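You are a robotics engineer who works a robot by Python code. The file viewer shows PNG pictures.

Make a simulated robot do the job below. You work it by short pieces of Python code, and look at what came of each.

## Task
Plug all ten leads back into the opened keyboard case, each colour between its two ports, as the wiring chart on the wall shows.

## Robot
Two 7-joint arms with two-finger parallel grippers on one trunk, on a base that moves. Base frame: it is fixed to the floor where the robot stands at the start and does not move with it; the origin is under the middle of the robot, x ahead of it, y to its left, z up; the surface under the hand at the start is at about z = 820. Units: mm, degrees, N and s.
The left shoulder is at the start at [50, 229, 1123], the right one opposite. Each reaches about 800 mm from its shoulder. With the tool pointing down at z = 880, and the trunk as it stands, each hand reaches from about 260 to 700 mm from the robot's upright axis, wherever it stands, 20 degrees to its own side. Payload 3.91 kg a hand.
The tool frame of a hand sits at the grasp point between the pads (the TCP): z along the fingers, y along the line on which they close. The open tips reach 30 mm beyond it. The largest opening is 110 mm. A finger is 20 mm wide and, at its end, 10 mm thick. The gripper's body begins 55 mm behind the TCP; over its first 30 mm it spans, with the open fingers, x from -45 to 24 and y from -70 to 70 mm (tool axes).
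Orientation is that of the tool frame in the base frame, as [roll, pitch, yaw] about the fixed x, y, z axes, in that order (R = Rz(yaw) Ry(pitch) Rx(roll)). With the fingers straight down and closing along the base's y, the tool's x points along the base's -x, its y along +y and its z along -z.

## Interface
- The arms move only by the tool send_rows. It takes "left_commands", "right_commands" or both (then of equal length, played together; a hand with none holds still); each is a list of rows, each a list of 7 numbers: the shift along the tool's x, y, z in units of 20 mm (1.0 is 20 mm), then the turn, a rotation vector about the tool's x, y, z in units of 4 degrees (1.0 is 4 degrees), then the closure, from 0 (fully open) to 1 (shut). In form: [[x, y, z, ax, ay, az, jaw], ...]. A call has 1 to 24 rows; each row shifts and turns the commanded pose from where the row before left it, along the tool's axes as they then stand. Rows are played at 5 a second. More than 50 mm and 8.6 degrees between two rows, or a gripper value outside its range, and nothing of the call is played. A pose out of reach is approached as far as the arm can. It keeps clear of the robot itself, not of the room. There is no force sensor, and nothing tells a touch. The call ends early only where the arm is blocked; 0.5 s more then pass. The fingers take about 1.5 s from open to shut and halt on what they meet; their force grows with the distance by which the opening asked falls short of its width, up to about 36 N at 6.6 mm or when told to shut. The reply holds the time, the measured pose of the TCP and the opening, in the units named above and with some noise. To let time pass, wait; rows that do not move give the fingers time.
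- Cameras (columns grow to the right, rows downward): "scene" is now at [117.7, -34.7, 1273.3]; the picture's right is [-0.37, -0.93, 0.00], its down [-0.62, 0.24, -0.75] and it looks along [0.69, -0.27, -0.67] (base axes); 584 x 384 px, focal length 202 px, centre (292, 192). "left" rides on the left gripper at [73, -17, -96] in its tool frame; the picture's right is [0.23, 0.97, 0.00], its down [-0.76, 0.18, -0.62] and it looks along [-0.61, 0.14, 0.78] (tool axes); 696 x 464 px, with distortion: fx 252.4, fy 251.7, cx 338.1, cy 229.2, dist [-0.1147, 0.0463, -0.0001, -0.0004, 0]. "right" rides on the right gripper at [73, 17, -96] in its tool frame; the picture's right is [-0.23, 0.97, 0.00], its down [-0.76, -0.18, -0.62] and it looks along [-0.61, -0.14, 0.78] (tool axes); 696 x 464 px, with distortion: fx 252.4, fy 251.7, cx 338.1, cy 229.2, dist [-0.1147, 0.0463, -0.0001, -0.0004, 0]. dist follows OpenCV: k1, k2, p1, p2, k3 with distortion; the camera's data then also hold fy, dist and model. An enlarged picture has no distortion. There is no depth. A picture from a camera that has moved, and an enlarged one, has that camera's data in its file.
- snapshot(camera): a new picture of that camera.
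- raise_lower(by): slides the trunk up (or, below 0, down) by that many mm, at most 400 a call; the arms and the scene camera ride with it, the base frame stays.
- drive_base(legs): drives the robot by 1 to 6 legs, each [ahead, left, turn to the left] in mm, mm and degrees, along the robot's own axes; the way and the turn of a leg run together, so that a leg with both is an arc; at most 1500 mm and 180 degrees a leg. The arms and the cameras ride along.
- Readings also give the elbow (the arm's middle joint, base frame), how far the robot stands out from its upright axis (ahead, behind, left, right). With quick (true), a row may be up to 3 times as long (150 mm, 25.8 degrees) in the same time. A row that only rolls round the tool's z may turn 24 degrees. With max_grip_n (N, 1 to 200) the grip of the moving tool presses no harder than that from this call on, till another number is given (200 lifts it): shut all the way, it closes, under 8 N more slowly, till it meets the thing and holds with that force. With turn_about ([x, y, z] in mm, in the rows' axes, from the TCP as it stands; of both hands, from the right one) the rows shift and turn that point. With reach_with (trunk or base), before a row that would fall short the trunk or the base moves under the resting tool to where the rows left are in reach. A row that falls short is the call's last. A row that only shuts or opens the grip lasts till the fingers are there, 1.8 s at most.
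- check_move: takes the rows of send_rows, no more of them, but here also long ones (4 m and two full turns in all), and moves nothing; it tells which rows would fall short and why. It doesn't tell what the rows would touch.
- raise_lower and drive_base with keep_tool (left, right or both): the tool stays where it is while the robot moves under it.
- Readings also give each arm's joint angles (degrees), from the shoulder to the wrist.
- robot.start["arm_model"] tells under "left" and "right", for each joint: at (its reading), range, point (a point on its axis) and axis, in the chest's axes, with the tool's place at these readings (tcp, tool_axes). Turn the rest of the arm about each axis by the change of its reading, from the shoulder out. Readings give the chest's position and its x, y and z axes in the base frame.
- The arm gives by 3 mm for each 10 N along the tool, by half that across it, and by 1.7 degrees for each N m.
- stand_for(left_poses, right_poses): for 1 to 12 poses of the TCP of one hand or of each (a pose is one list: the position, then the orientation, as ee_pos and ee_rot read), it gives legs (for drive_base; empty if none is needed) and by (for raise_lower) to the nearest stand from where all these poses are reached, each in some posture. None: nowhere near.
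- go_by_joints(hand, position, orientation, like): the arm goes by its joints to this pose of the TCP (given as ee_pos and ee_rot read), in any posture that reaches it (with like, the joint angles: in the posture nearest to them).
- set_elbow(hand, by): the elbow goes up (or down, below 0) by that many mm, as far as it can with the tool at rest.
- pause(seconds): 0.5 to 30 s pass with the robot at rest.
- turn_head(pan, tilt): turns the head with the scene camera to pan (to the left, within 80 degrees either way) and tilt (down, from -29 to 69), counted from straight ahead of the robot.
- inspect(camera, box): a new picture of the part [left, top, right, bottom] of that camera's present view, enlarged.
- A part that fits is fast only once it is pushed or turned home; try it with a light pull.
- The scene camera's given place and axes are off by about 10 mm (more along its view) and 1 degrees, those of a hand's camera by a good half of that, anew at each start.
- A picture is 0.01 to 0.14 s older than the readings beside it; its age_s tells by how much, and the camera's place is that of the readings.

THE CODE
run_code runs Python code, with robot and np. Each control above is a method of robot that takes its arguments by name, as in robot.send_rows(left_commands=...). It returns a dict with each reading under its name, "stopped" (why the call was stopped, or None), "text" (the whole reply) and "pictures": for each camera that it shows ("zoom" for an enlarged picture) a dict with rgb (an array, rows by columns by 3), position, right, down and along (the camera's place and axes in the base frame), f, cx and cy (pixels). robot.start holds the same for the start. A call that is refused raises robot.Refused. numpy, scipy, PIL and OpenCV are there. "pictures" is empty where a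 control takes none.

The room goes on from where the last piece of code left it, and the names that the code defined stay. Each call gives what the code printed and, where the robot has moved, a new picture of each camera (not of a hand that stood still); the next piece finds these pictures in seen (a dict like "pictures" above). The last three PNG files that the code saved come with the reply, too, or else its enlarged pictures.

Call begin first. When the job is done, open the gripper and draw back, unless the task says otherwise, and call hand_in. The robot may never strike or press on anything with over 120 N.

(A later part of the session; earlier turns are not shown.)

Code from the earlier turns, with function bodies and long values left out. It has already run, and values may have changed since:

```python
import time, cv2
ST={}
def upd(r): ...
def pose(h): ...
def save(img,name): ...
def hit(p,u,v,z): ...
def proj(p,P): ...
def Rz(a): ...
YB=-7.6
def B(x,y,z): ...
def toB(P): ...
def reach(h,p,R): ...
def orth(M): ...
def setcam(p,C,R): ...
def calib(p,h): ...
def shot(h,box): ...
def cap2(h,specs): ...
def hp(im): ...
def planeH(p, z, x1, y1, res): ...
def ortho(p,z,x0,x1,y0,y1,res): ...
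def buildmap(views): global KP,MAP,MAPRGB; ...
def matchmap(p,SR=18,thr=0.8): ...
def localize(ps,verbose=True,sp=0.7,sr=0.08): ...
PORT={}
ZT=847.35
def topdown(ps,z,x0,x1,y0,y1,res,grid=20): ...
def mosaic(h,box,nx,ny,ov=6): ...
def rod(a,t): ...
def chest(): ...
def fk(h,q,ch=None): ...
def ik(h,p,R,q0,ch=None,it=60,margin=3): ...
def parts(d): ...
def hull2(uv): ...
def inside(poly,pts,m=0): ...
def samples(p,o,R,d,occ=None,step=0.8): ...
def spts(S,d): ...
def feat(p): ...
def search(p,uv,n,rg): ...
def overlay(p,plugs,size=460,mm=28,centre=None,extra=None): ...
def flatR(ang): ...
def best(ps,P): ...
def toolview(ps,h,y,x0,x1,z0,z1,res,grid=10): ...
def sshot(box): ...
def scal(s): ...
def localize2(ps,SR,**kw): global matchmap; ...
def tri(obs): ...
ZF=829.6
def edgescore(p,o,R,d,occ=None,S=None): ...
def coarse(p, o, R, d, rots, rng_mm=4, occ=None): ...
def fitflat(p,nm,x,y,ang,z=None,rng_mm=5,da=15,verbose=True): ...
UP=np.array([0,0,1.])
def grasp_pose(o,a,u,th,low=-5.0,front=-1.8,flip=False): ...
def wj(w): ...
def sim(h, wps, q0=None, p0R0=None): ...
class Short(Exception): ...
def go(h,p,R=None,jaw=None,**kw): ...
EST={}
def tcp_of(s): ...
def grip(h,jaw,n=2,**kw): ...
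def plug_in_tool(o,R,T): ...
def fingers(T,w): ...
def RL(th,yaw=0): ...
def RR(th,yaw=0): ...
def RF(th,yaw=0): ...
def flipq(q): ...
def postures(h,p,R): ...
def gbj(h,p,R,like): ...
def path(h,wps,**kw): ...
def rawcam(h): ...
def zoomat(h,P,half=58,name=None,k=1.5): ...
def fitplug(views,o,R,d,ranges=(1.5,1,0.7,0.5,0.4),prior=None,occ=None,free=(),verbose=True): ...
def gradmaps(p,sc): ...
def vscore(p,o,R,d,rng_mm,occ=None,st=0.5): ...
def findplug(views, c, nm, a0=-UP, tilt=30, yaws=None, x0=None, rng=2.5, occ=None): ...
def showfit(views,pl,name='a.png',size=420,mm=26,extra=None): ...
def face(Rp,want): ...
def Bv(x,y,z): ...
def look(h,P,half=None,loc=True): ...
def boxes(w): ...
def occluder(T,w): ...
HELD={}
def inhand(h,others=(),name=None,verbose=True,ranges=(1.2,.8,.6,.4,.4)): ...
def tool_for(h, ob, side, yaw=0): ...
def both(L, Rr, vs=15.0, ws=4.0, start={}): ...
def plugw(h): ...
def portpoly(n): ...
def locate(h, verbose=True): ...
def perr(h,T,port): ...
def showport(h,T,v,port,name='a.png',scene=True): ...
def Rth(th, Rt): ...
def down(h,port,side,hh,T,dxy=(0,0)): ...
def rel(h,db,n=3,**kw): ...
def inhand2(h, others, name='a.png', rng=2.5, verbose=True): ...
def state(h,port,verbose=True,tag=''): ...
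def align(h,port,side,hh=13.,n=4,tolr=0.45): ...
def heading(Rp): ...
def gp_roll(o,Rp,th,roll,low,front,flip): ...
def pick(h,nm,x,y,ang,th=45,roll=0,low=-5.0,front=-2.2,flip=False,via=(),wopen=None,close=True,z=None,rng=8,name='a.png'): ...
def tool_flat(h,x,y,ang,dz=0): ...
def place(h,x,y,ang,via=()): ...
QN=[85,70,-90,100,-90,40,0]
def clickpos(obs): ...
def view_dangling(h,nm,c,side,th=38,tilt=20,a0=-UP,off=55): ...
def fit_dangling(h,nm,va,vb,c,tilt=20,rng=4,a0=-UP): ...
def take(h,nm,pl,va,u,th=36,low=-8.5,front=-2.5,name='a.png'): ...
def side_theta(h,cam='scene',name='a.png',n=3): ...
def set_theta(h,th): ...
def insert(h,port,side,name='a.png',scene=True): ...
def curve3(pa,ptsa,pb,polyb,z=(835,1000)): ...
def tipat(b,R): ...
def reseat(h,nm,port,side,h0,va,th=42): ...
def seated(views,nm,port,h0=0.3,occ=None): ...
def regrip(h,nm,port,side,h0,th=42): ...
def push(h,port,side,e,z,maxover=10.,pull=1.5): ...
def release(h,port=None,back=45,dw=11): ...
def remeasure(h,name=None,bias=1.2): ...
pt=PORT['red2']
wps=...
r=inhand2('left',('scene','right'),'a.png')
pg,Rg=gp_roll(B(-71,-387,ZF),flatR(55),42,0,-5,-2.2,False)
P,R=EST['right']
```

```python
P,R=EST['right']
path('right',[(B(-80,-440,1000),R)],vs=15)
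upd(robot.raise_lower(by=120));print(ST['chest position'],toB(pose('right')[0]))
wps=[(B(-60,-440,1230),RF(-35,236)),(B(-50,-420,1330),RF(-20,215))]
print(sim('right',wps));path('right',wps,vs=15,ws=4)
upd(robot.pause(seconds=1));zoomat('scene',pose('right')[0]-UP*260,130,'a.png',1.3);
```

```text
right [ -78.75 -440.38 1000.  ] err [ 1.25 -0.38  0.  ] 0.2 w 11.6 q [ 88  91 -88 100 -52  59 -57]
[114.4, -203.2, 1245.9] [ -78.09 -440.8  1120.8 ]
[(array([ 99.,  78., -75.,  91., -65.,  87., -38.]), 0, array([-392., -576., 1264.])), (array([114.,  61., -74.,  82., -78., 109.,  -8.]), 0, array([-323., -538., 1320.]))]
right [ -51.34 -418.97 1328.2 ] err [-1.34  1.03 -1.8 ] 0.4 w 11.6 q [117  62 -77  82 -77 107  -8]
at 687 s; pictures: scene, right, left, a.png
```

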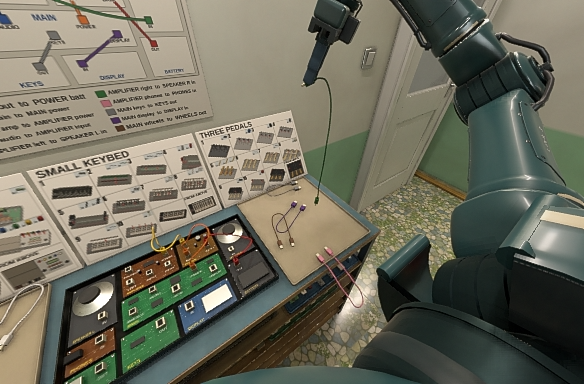

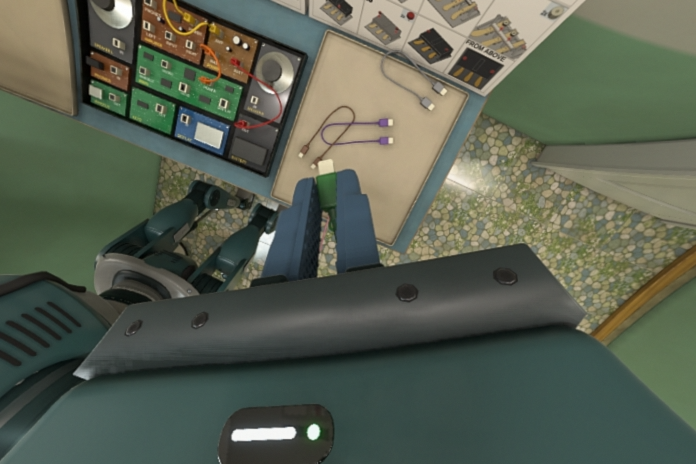

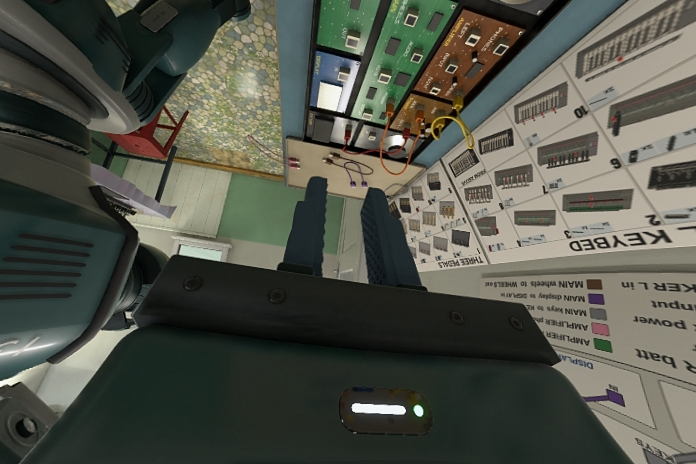

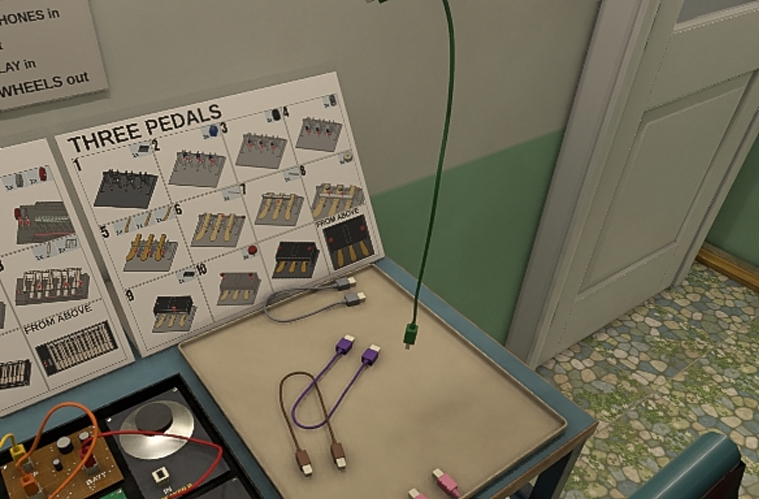

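```python
wps=[(B(-100,-330,1330),RF(-5,180)),(B(-120,-190,1330),RF(15,130)),(B(-120,-40,1320),RR(42,10))]
print(sim('right',wps));path('right',wps,vs=15,ws=4)
upd(robot.turn_head(pan=-3,tilt=50));upd(robot.pause(seconds=4))
b=zoomat('scene',B(-130,-10,1000),110,'b.png',1.4)
```

```text
[(array([ 134.,   51., -100.,   92.,  -64.,  110.,   43.]), 0, array([-322., -506., 1388.])), (array([ 134.,   36., -104.,   86.,  -40.,  102.,  105.]), 0, array([-281., -441., 1425.])), (array([ 129.,   31., -103.,   93.,  -28.,   64.,  136.]), 0, array([-257., -417., 1417.]))]
right [-118.89  -38.97 1320.  ] err [1.11 1.03 0.  ] 0.2 w 11.6 q [ 132   30 -106   93  -25   63  134]
at 701 s; pictures: scene, right, b.png
```

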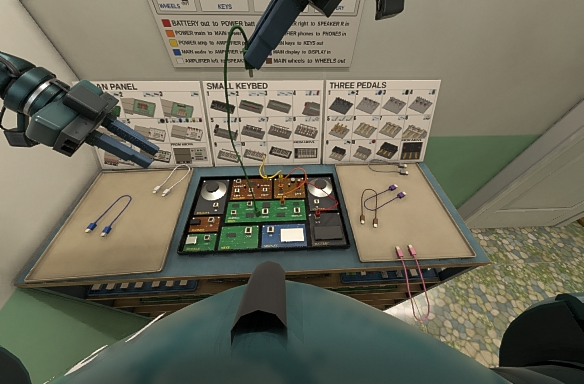

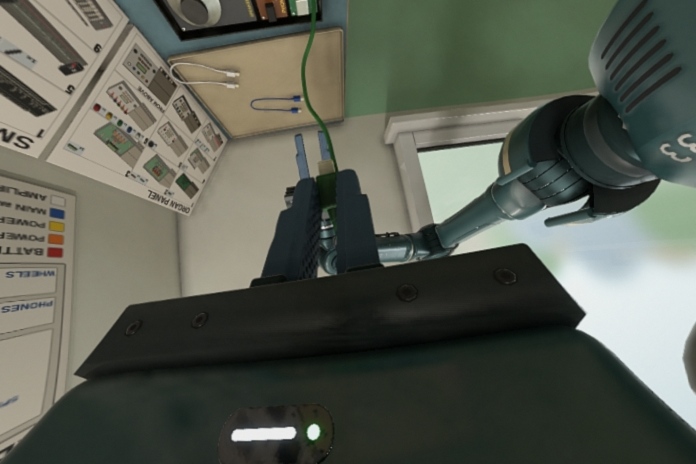

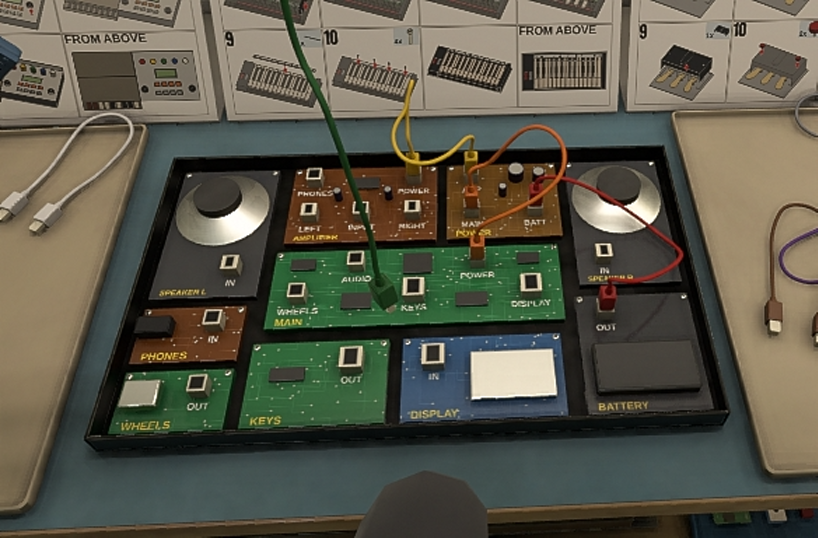

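```python
c=hit(b,384/1.4,292/1.4,965);print(toB(c))
va,vb=view_dangling('left','green',c,(0,1),th=40,off=80)
va=look('left',c,110)
save(np.hstack([va['rgb'],cv2.resize(vb['rgb'],(700,va['rgb'].shape[0]))]),'a.png')
```

```text
[-124.45   10.04  965.  ]
left [-124.48  109.5   999.9 ] err [-0.03  1.54 -0.99] 0.4 w 44.7 q [ 103   58 -125  113  -55   38  118]
at 705 s; pictures: scene, left, a.png
```

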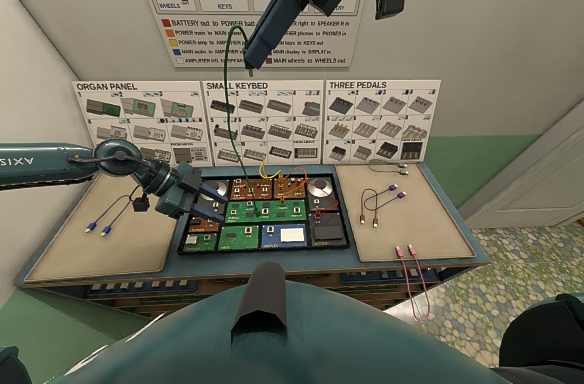

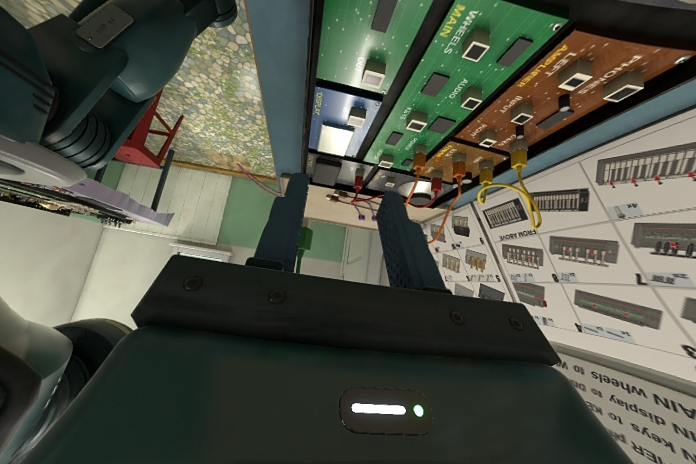

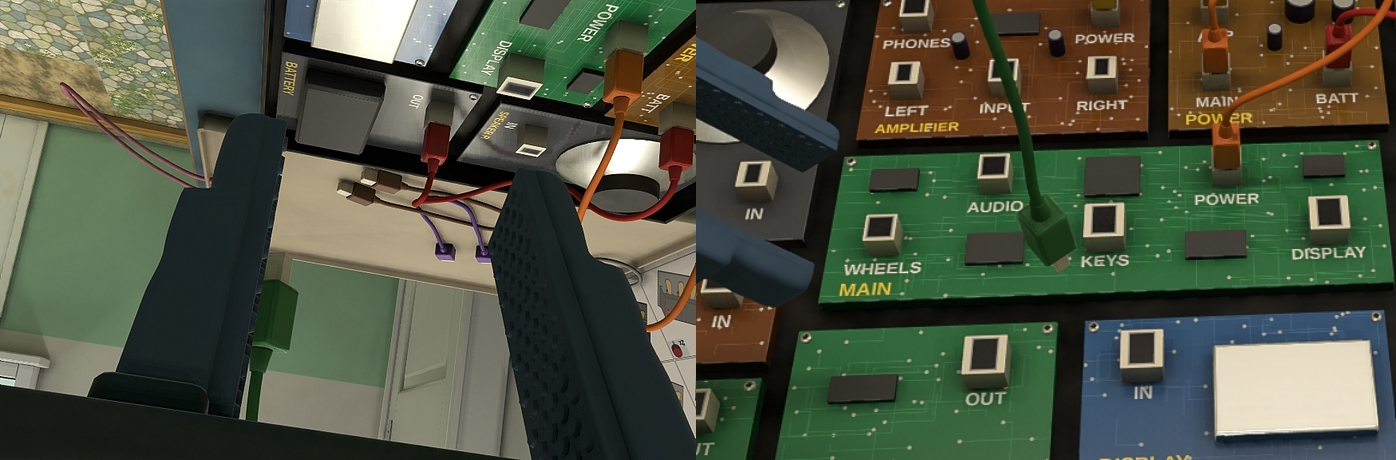

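```python
c=clickpos([(va,272,315),(vb,(1046-696)*584/700,230*384/460)])
sh=B(-150,-20,945)-c
P,R=pose('right');path('right',[(P+sh,R)],vs=8);c=c+sh
upd(robot.pause(seconds=3))
va,vb=view_dangling('left','green',c,(0,1),th=40,off=55)
pl=fit_dangling('left','green',va,vb,c,rng=7,tilt=30)
```

```text
plug at [-142.47    6.58  993.5 ] [0.6 0.6]
right [-126.01  -66.55 1272.1 ] err [ 0.51 -0.99  0.5 ] 0.0 w 11.6 q [ 129   36 -109  102  -28   58  132]
left [-147.94   51.69  980.9 ] err [ 2.06 -1.23  0.01] 0.4 w 44.7 q [ 102   50 -128  118  -64   27  132]
fit n 148 inl 0.68 med 0.254 sd [0.33 0.43 0.2  2.03 0.82 2.81] off [0.01 0.01 0.  ]
green o [-146.65  -22.1   929.31] axis [ 0.05 -0.03 -1.  ] x [ 0.03 -1.    0.03] score 0.37
at 712 s; pictures: scene, right, left, a.png
```

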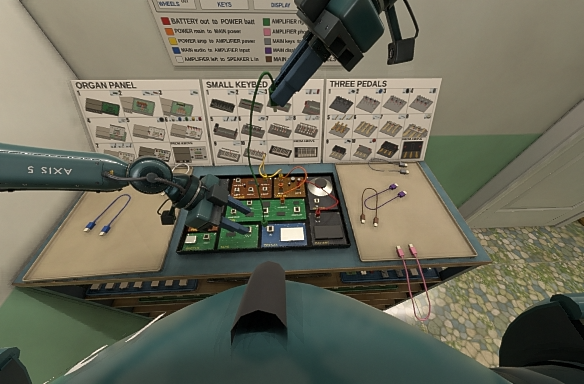

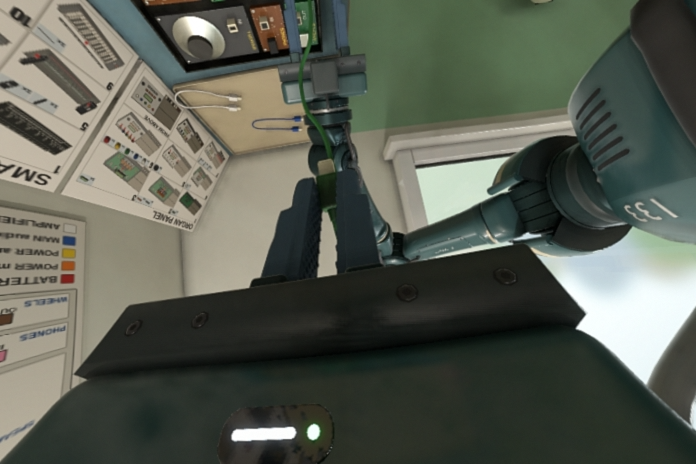

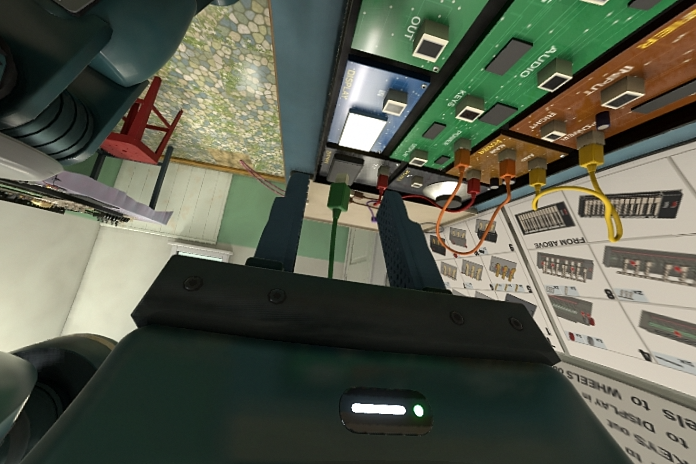

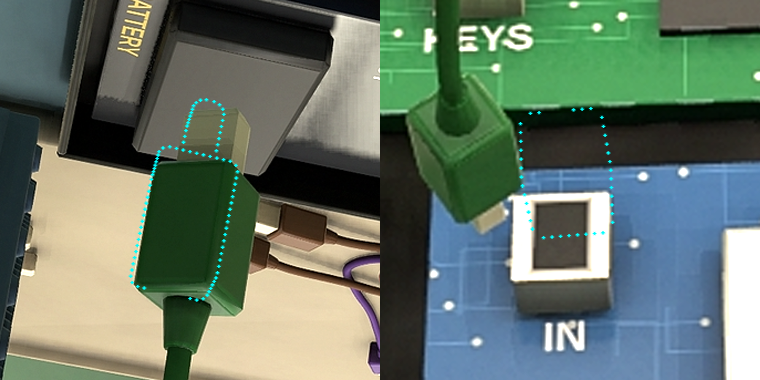

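```python
def reclick(views,pl,pts,size=380,mm=30):
    obs=[];c3=pl[0]-4*pl[1][:,2]
    for i,(p,(u,v)) in enumerate(zip(views,pts)):
        c=proj(p,c3)[0];sc=p['f']/((c3-p['position'])@p['along']);k=size/(2*mm*sc)
        obs.append((p,c[0]+(u-i*size-size/2)/k,c[1]+(v-size/2)/k))
    return clickpos(obs)
c=reclick([va,vb],pl,[(197,232),(465,150)])
upd(robot.pause(seconds=3))
va=look('left',c,58);vb=look('scene',c)
pl=fit_dangling('left','green',va,vb,c,rng=3,tilt=20)
```

```text
plug at [-146.43   -6.54  945.45] [0.3 0.3]
fit n 169 inl 0.93 med 0.085 sd [0.06 0.28 0.11 0.9  0.33 1.08] off [0.02 0.01 0.01]
green o [-146.44   -6.71  936.34] axis [ 0.01  0.   -1.  ] x [-0.85 -0.53 -0.01] score 0.81
at 715 s; pictures: scene, a.png
```

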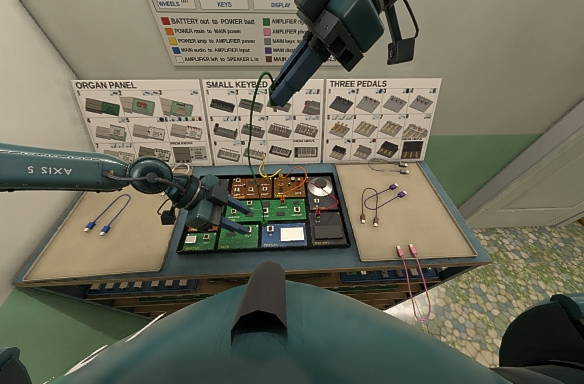

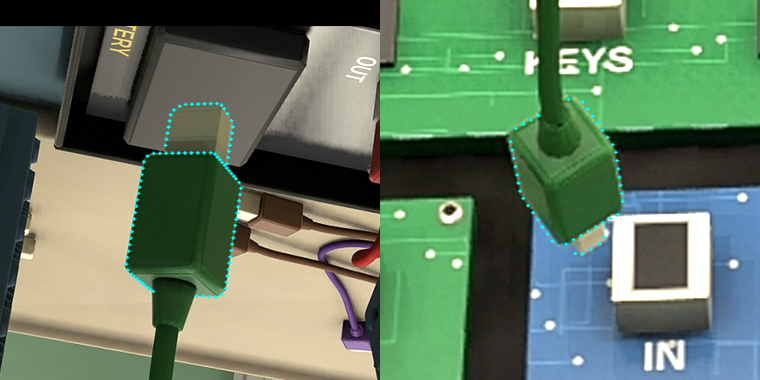

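```python
u=pl[1][:,1]*np.sign(pl[1][:,1]@Bv(0,1,0));print(u@Rz(YB))
pg,Rg=grasp_pose(pl[0],pl[1][:,2],u,38,low=-8.5,front=-2.5)
print(sim('left',[(pg+u*30,Rg),(pg,Rg)]),reach('left',pg,Rg))
take('left','green',pl,va,u,th=38)
```

```text
[-0.53  0.85 -0.  ]
[(array([ 111.,   42., -144.,  123.,  -74.,    8.,  168.]), np.float64(58.5), array([-247.,  382., 1312.])), (array([ 112.,   33., -144.,  119.,  -66.,    5.,  168.]), np.float64(57.3), array([-221.,  340., 1327.]))] every row is in reach
moved [ 0.15 -0.12  0.04] score 0.86 inl 0.99
moved [ 0.06 -0.1  -0.04] score 0.84 inl 0.99
expected [ 6.38 -0.37 35.24]
left width 11.6
fit n 85 inl 0.90 med 0.060 sd [0.33 0.47 0.28 0.69 0.47 0.61] off []
left in hand [ 6.44 -0.24 34.85] tip [12.76 -0.16 42.86] theta 38.3 n [ 0.   -1.    0.01] loc [0.15]
theta used 37.5
at 725 s; pictures: scene, left, a.png
```

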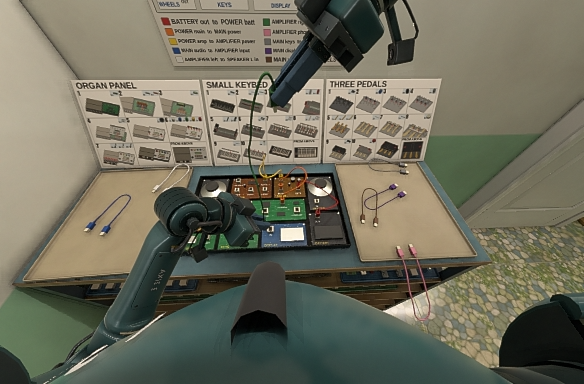

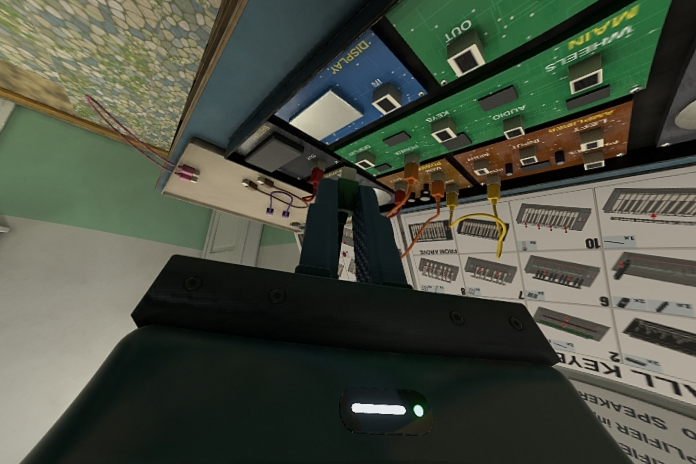

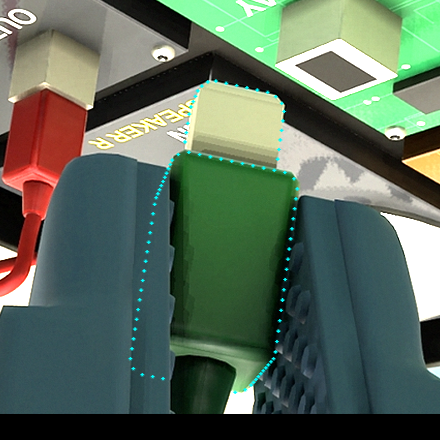

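```python
print(toB(ST['left_elbow']),ST['left_joint angles'],ST['chest position'])
pb=plugw('left');path('left',[tool_for('left',(pb[0],pb[1]+15,pb[2]+25),(0,1))],vs=10,ws=4)
print(toB(ST['left_elbow']))
r=upd(robot.set_elbow(hand='left',by=200));print(r['stopped'],toB(ST['left_elbow']),ST['left_joint angles'],plugw('left'))
```

```text
[-414.24  252.53  946.1 ] [7.7, 14.8, -26.0, 130.1, -147.3, 91.9, 164.5] [114.0, -202.7, 1241.1]
left [-145.77   24.13  993.9 ] err [ 2.24 -0.25  1.21] 0.2 w 11.6 q [  22   21  -24  119 -116  100  141]
[-345.95  288.18  976.6 ]
None [-276.78  413.22 1178.5 ] [72.4, 50.9, -88.9, 119.0, -89.2, 50.1, 152.1] [-146.2     7.52  961.93]
at 729 s; pictures: scene, left
```

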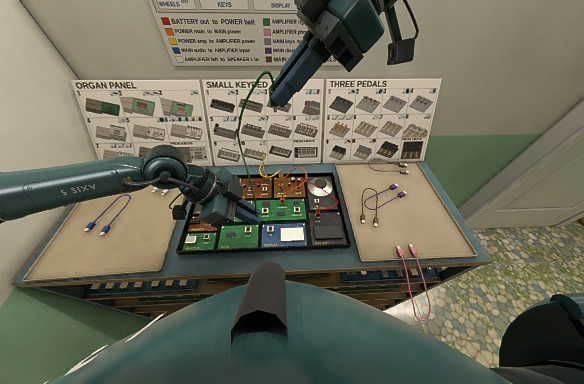

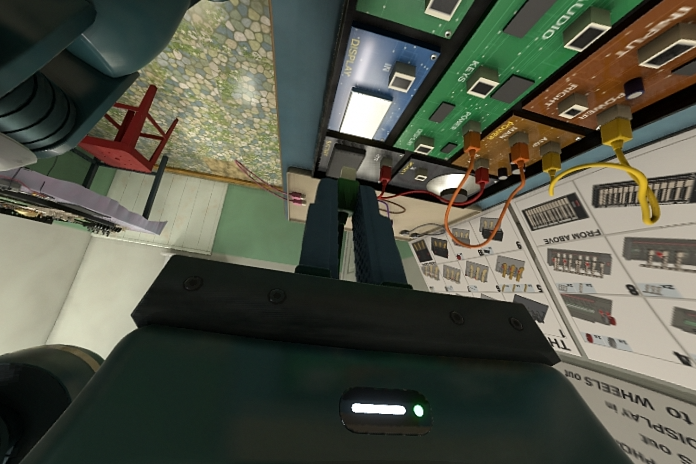

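```python
pt=PORT['green1']
L=[tool_for('left',(-110,70,1010),(0,1)),tool_for('left',(30,70,1000),(0,1)),tool_for('left',(40,45,930),(0,1)),tool_for('left',(pt['x'],pt['y']+12,ZT+30),(0,1))]
Rr=[tool_for('right',(-100,-190,1130),(0,-1)),tool_for('right',(70,-210,1110),(0,-1)),tool_for('right',(100,-230,1060),(0,-1)),tool_for('right',(100,-235,1030),(0,-1))]
print(sim('left',L),sim('right',Rr))
both(L,Rr)
upd(robot.turn_head(pan=-5,tilt=48));upd(robot.pause(seconds=1))
zoomat('scene',B(50,-90,940),90,'b.png',1.4);
```

```text
[(array([ 77.,  58., -84., 113., -74.,  59., 138.]), 0, array([-299.,  435., 1203.])), (array([ 78.,  39., -82.,  75., -67.,  68., 119.]), 0, array([-225.,  360., 1192.])), (array([ 72.,  32., -83.,  67., -69.,  63., 114.]), 0, array([-214.,  330., 1160.])), (array([ 68.,  25., -84.,  58., -69.,  59., 109.]), 0, array([-206.,  295., 1134.]))] [(array([ 124.,   60., -121.,  110.,  -40.,   57.,  122.]), 0, array([-325., -535., 1329.])), (array([ 106.,   36., -115.,   59.,  -29.,   72.,  101.]), 0, array([-218., -441., 1307.])), (array([  98.,   30., -114.,   43.,  -28.,   77.,   92.]), 0, array([-196., -414., 1270.])), (array([  94.,   30., -114.,   42.,  -28.,   75.,   89.]), 0, array([-194., -413., 1255.]))]
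left [ 47.33  36.18 907.6 ] err [-1.13  0.14 -1.31] q [ 67  25 -83  57 -70  60 109]
right [ 100.06 -255.41 1061.6 ] err [0.03 0.91 1.68] q [  94   30 -112   41  -30   76   90]
at 739 s; pictures: scene, right, left, b.png
```

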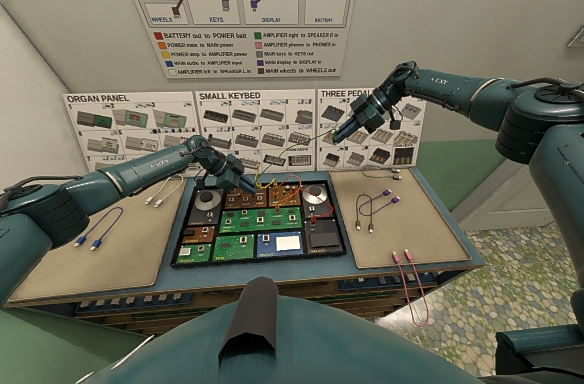

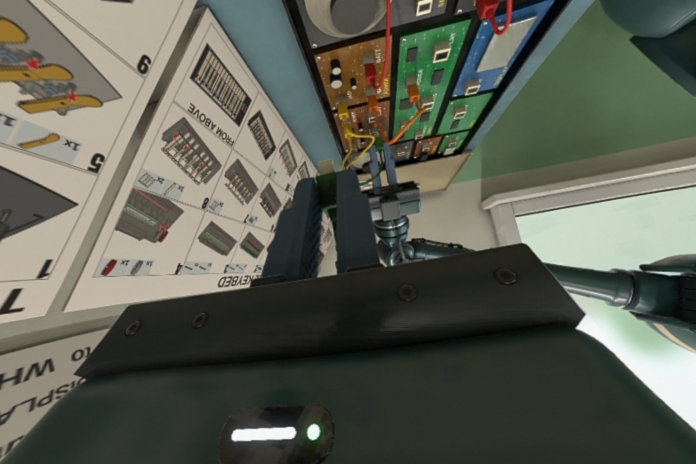

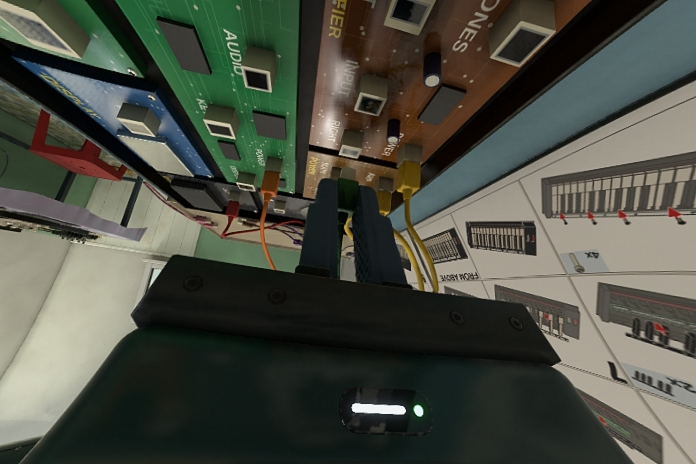

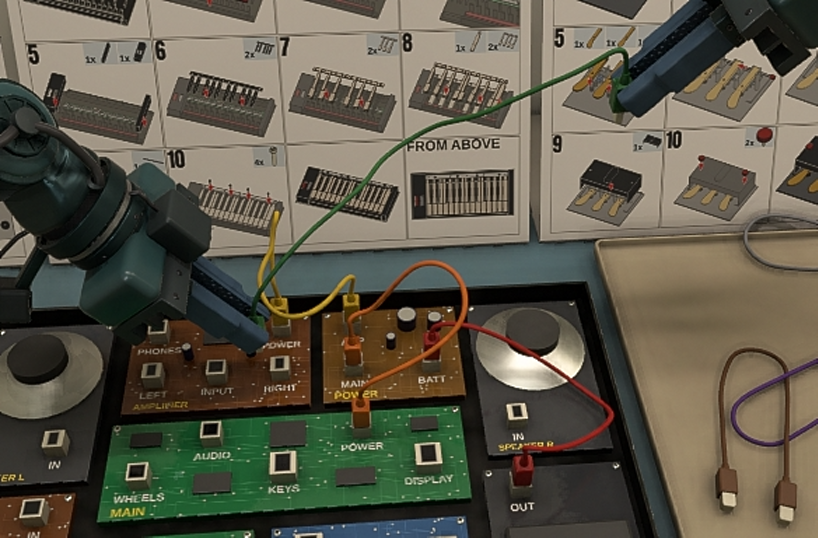

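```python
path('right',[tool_for('right',(105,-215,1000),(0,-1))],vs=10)
path('left',[tool_for('left',(pt['x'],pt['y'],ZT+22),(0,1))],vs=8,ws=3)
insert('left','green1',(0,1))
release('left','green1')
zoomat('scene',B(50,-70,920),80,'b.png',1.3);
```

```text
right [ 105.65 -236.1  1028.7 ] err [ 0.62  0.22 -1.22] 0.5 w 11.6 q [  90   26 -112   38  -29   74   88]
left [ 48.63  24.14 901.8 ] err [0.17 0.11 0.89] 0.5 w 11.6 q [ 67  22 -83  54 -70  60 109]
  align tip (0.36 -0.08) h 22.20 tilt (-0.4 0.2)
  align tip (0.35 0.15) h 13.04 tilt (0.1 0.2)
  enter tip (0.74 0.40) h 8.28 tilt (0.0 -0.4)
  push cmd 3.0 tip (0.26 0.43) h 6.46 tilt (0.2 -0.3)
  push cmd 0.0 tip (0.31 0.44) h 5.44 tilt (0.2 -0.4)
  push cmd -3.0 tip (0.34 0.39) h 4.29 tilt (0.2 -0.4)
  push cmd -4.5 tip (0.37 0.34) h 1.41 tilt (0.1 -0.3)
  push cmd -6.0 tip (0.33 0.31) h 0.26 tilt (0.2 -0.3)
  push cmd -7.5 tip (0.35 0.31) h 0.16 tilt (0.2 -0.5)
  pull tip (0.31 0.36) h 0.16 tilt (0.2 0.0)
left width 23.5
jump on release [-1.09 -0.9   0.94]
green1 shoulder [0.16 0.03 0.19] tilt [-0.22 -0.27] inl 0.95
at 760 s; pictures: scene, right, left, a.png, s.png, b.png
```

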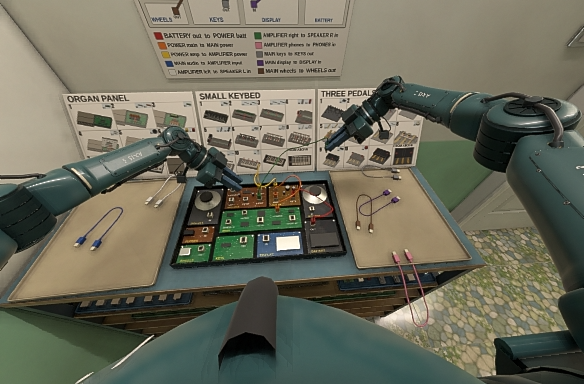

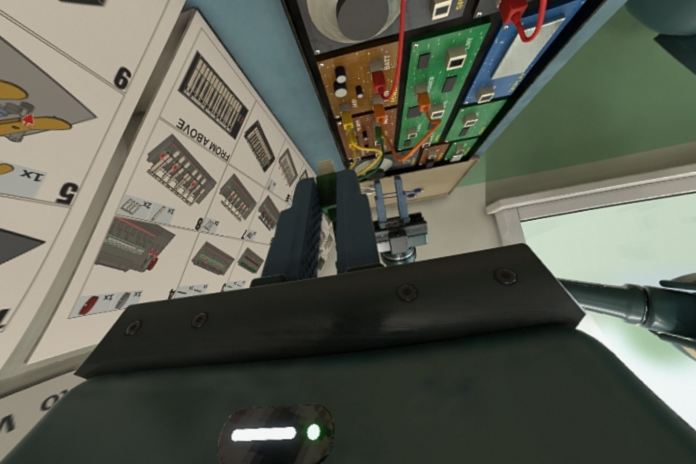

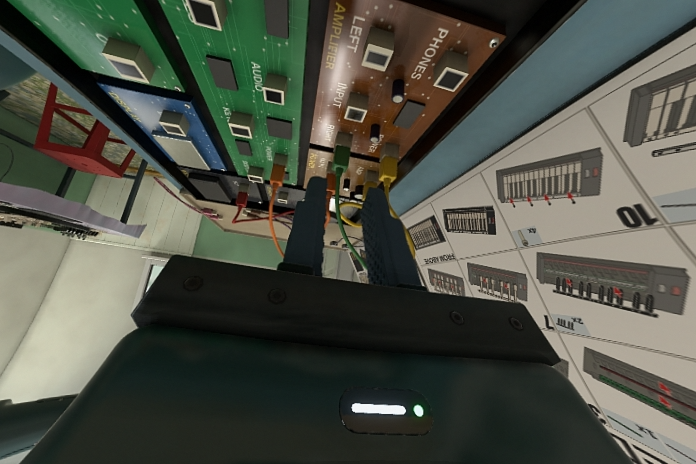

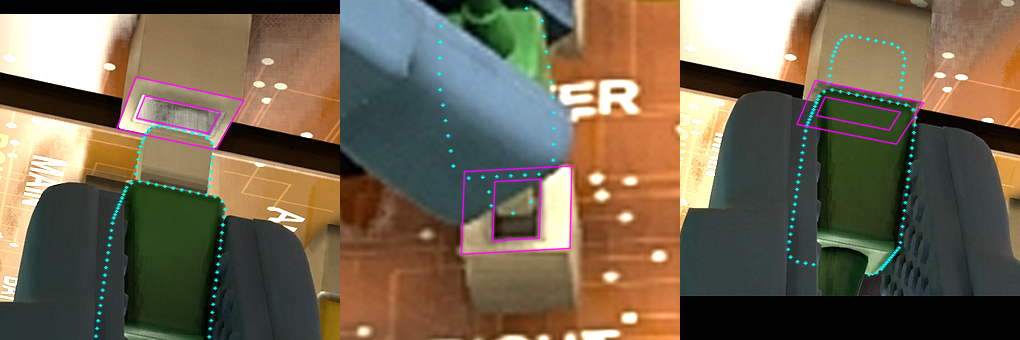

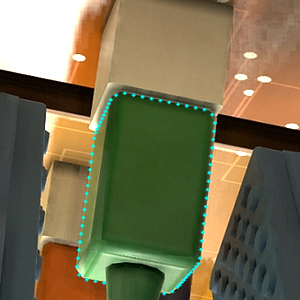

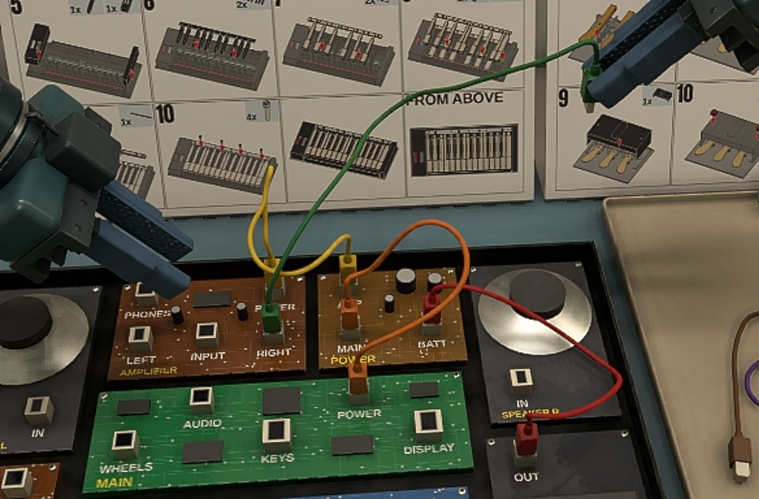

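```python
P,R=pose('left');go('left',B(0,190,1010),R,jaw=wj(60))
pt=PORT['green2']
wps=[tool_for('right',(100,-205,935),(0,-1)),tool_for('right',(30,-175,915),(0,-1)),tool_for('right',(pt['x'],pt['y'],ZT+35),(0,-1))]
print(sim('right',wps));path('right',wps,vs=10,ws=3);upd(robot.pause(seconds=1))
r=inhand2('right',('scene',),'a.png')
zoomat('scene',B(30,-90,920),80,'b.png',1.3);
```

```text
left [   1.27  190.84 1006.8 ] err [ 1.27  0.84 -3.2 ] 0.0 w 59.4 q [ 72  53 -78  79 -64  71 108]
[(array([  83.,   24., -111.,   35.,  -29.,   70.,   84.]), 0, array([-185., -383., 1199.])), (array([  87.,   36., -116.,   68.,  -33.,   51.,   93.]), 0, array([-212., -443., 1217.])), (array([  85.,   39., -118.,   77.,  -36.,   42.,   94.]), 0, array([-223., -457., 1209.]))]
right [ -11.16 -187.02  912.5 ] err [-1.84 -0.35  0.23] 0.4 w 11.6 q [  86   39 -119   77  -34   42   93]
fit n 84 inl 0.95 med 0.043 sd [0.16 0.52 0.24 0.8  0.34 0.58] off []
right in hand [ 4.25 -0.08 36.36] tip [11.28 -0.09 43.74] theta 43.6 n [ 0. -1. -0.] loc [0.15]
depth shift -0.25 per view [-0.25] [0.86] loc [0.15, 0.15]
fit n 104 inl 0.95 med 0.051 sd [0.11 0.32 0.16 0.79 0.35 0.59] off [0. 0. 0.]
right 2-view in hand [ 4.29 -0.05 36.24] theta 43.6
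at 767 s; pictures: scene, right, left, a.png, b.png
```

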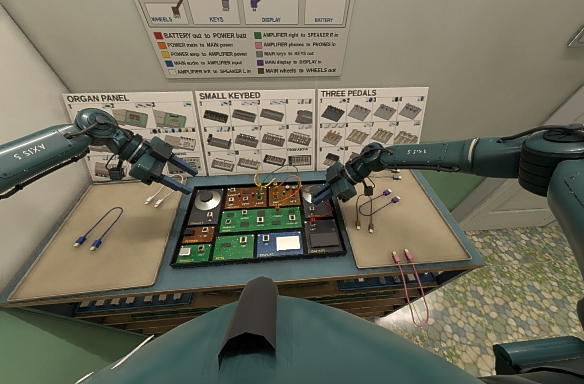

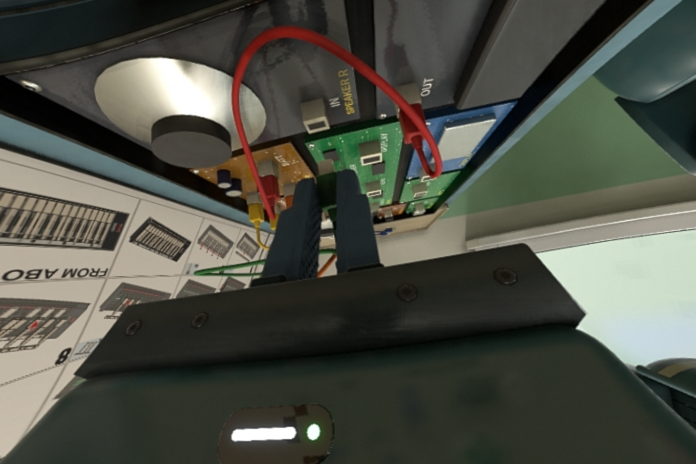

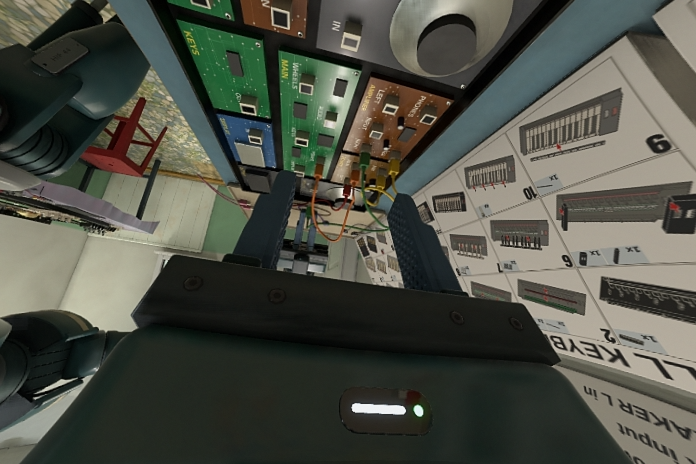

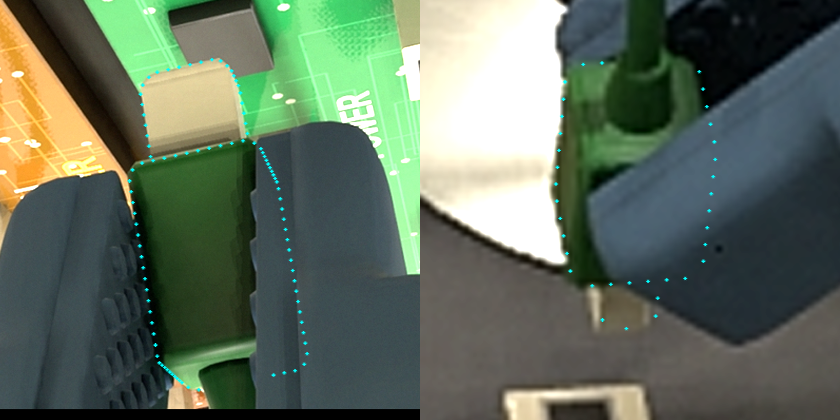

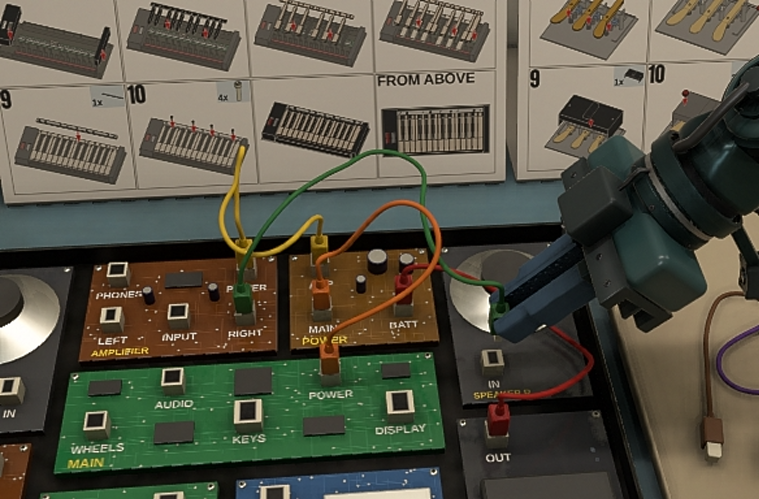

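```python
HELD['right'].update(o=np.array([4.15,-0.06,36.55]),R=Rth(42.2,r[1]))
insert('right','green2',(0,-1))
release('right','green2')
zoomat('scene',B(20,-110,900),80,'b.png',1.3)
```

```text
align tip (-1.91 -0.51) h 35.39 tilt (-0.3 -0.5)
  align tip (0.37 -1.16) h 13.33 tilt (0.2 0.0)
  align tip (0.45 -0.02) h 13.35 tilt (0.2 -0.0)
  align tip (0.48 -0.08) h 12.33 tilt (0.2 0.0)
  align tip (0.45 -0.01) h 13.30 tilt (0.2 0.0)
  enter tip (-0.27 -0.18) h 7.42 tilt (0.3 0.0)
  push cmd 3.0 tip (-0.33 -0.20) h 5.94 tilt (0.3 0.0)
  push cmd 0.0 tip (-0.05 -0.23) h 4.83 tilt (0.3 0.2)
  push cmd -3.0 tip (0.13 -0.24) h 0.83 tilt (0.3 0.0)
  push cmd -4.5 tip (0.14 -0.23) h 0.28 tilt (0.3 0.2)
  push cmd -6.0 tip (0.17 -0.19) h 0.19 tilt (0.2 0.3)
  push cmd -7.5 tip (0.16 -0.19) h 0.17 tilt (0.2 0.3)
  pull tip (0.16 -0.27) h 0.18 tilt (0.3 -0.3)
right width 23.8
jump on release [-0.41  1.65  0.18]
green2 shoulder [ 0.12 -0.    0.17] tilt [-0.26 -0.2 ] inl 0.98
at 790 s; pictures: scene, right, a.png, s.png, b.png
```

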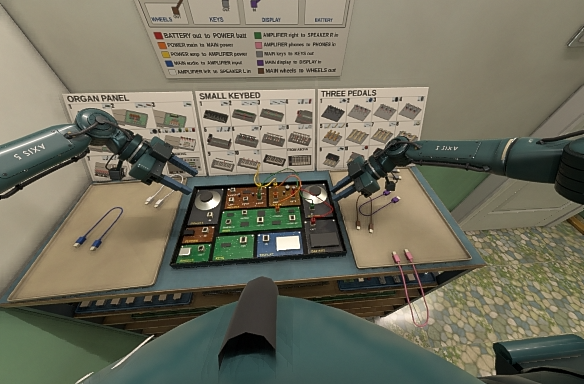

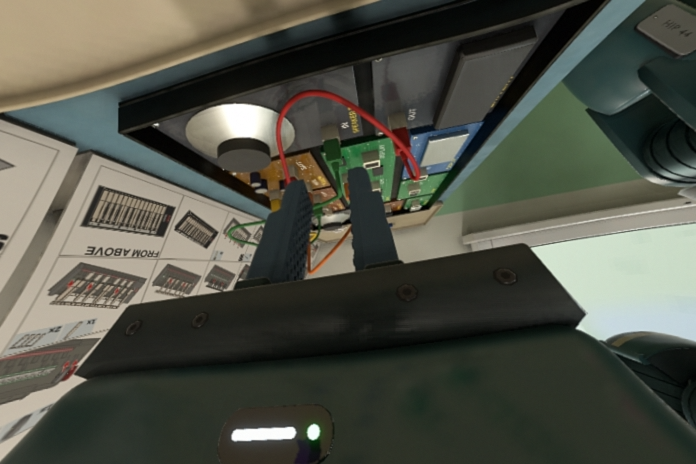

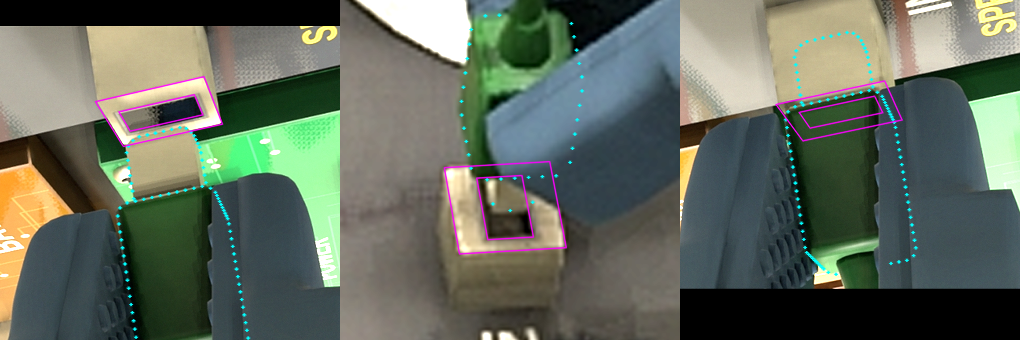

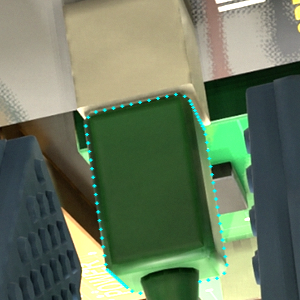

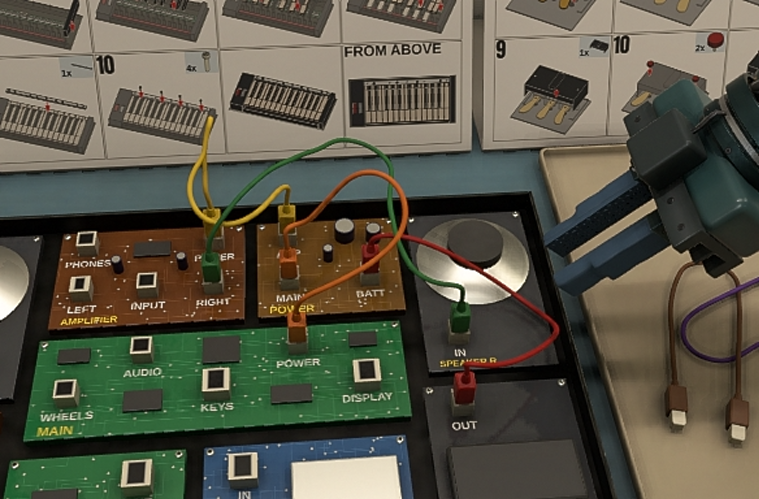

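```python
P,R=pose('right');path('right',[(P+UP*80,R),(B(-90,-280,1160),RR(45))],vs=25)
go('left',B(-60,230,1140),RL(30))
upd(robot.raise_lower(by=-120));print(ST['chest position'])
P,R=pose('right');gbj('right',P,R,flipq(ST['right_joint angles']))
upd(robot.turn_head(pan=35,tilt=42))
o,Rp=gp_roll(B(-78,495,ZF),flatR(175),90,0,-4.5,0,True)
path('left',[(B(-80,330,1020),RF(0,200),wj(50)),(o+UP*90,Rp)],vs=25);upd(robot.pause(seconds=0.5))
s=shot('left',[170,60,510,286]);save(topdown(s,832,-160,100,400,620,0.4),'a.png')
```

```text
right [ -90.92 -281.9  1160.6 ] err [-0.92 -1.9   0.6 ] 0.4 w 23.8 q [ 121   68 -119  103  -38   67  112]
left [ -57.4   228.31 1140.3 ] err [ 2.6  -1.69  0.3 ] 0.3 w 59.4 q [ 87  64 -75  94 -64  87 122]
[112.8, -202.7, 1123.9]
right [ -90.71 -282.68 1042.7 ] q [ 116   69 -111  103  139  -69  -66] None
left [-69.6  494.44 943.9 ] err [-1.57  0.31 -1.2 ] 0.5 w 49.5 q [ 84  73 -80  73 -92  94  -5]
at 808 s; pictures: scene, right, left, a.png
```

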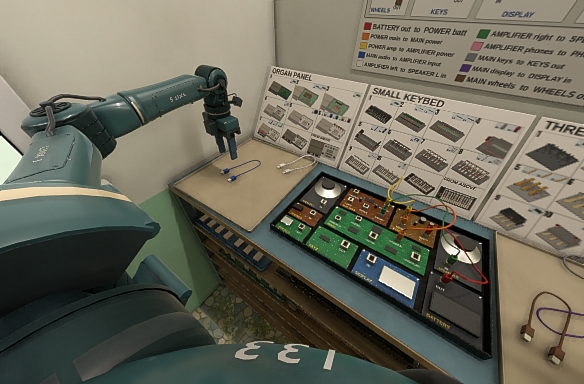

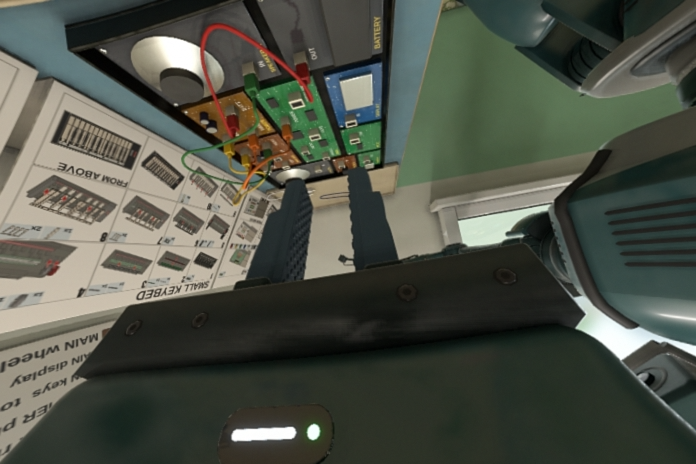

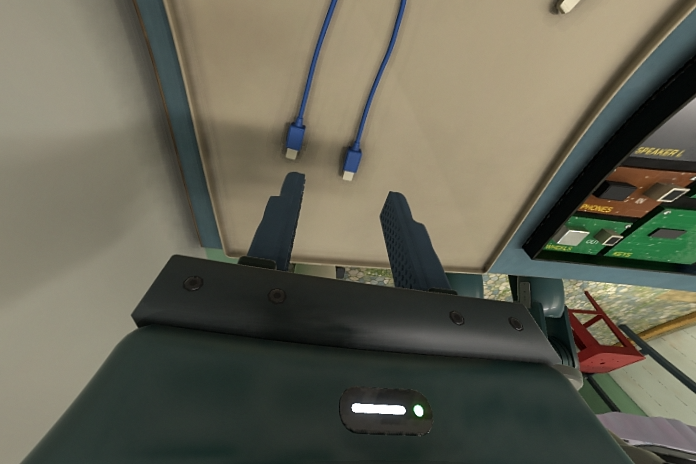

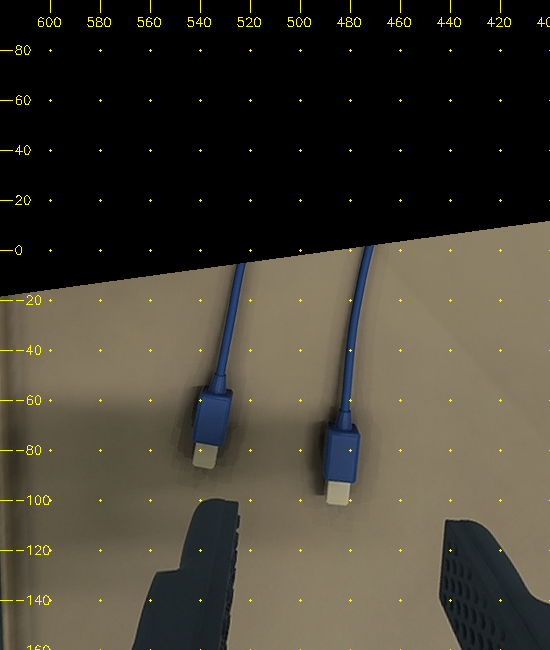

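```python
o,Rp=pick('left','blue',-91,484,176,th=90,low=-4.5,front=0,flip=True,rng=4)
P,R=EST['left'];path('left',[(P+UP*40,R)],vs=12,start=EST['left'])
via=[tool_flat('left',-100,420,235,60),tool_flat('left',-50,375,295,50)]
print(sim('left',via))
place('left',-35,370,300,via=via)
def lookflat(h,x,y,name='b.png',r=110):
    s=zoomat(h,B(x,y,ZF),150);save(topdown(s,832,x-r,x+r,y-r,y+r,0.45),name)
lookflat('left',-35,380)
```

```text
left [-79.16 485.9  910.6 ] err [1.87 2.6  0.5 ] 0.1 w 39.5 q [ 80  76 -81  78 -92  88  -2]
blue [-92.01 485.   829.36] ang 174.2 score 0.84 inl 0.97
blue [-91.72 484.63 829.35] ang 174.3 score 0.83 inl 0.92
left [-83.25 482.53 854.1 ] err [-1.48 -1.1  -0.75] 0.4 w 23.4 q [ 74  75 -83  77 -92  80  -4]
left width 11.7
left [-81.74 483.33 893.9 ] err [ 0.03 -0.29 -0.95] 0.3 w 11.7 q [ 77  76 -81  79 -92  86  -3]
[(array([ 79.,  77., -80.,  92., -92.,  89.,  69.]), 0, array([-390.,  481., 1109.])), (array([ 78.,  68., -80.,  88., -94.,  89., 134.]), 0, array([-344.,  463., 1100.]))]
left [-39.64 379.49 873.7 ] err [ 0.04  0.65 -1.4 ] 0.4 w 11.7 q [ 75  65 -81  83 -96  85 138]
left [-39.35 379.63 855.1 ] err [ 0.33  0.78 -0.6 ] 0.3 w 11.7 q [ 73  64 -81  82 -96  83 138]
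left width 24.9
at 825 s; pictures: scene, left, a.png, b.png
```

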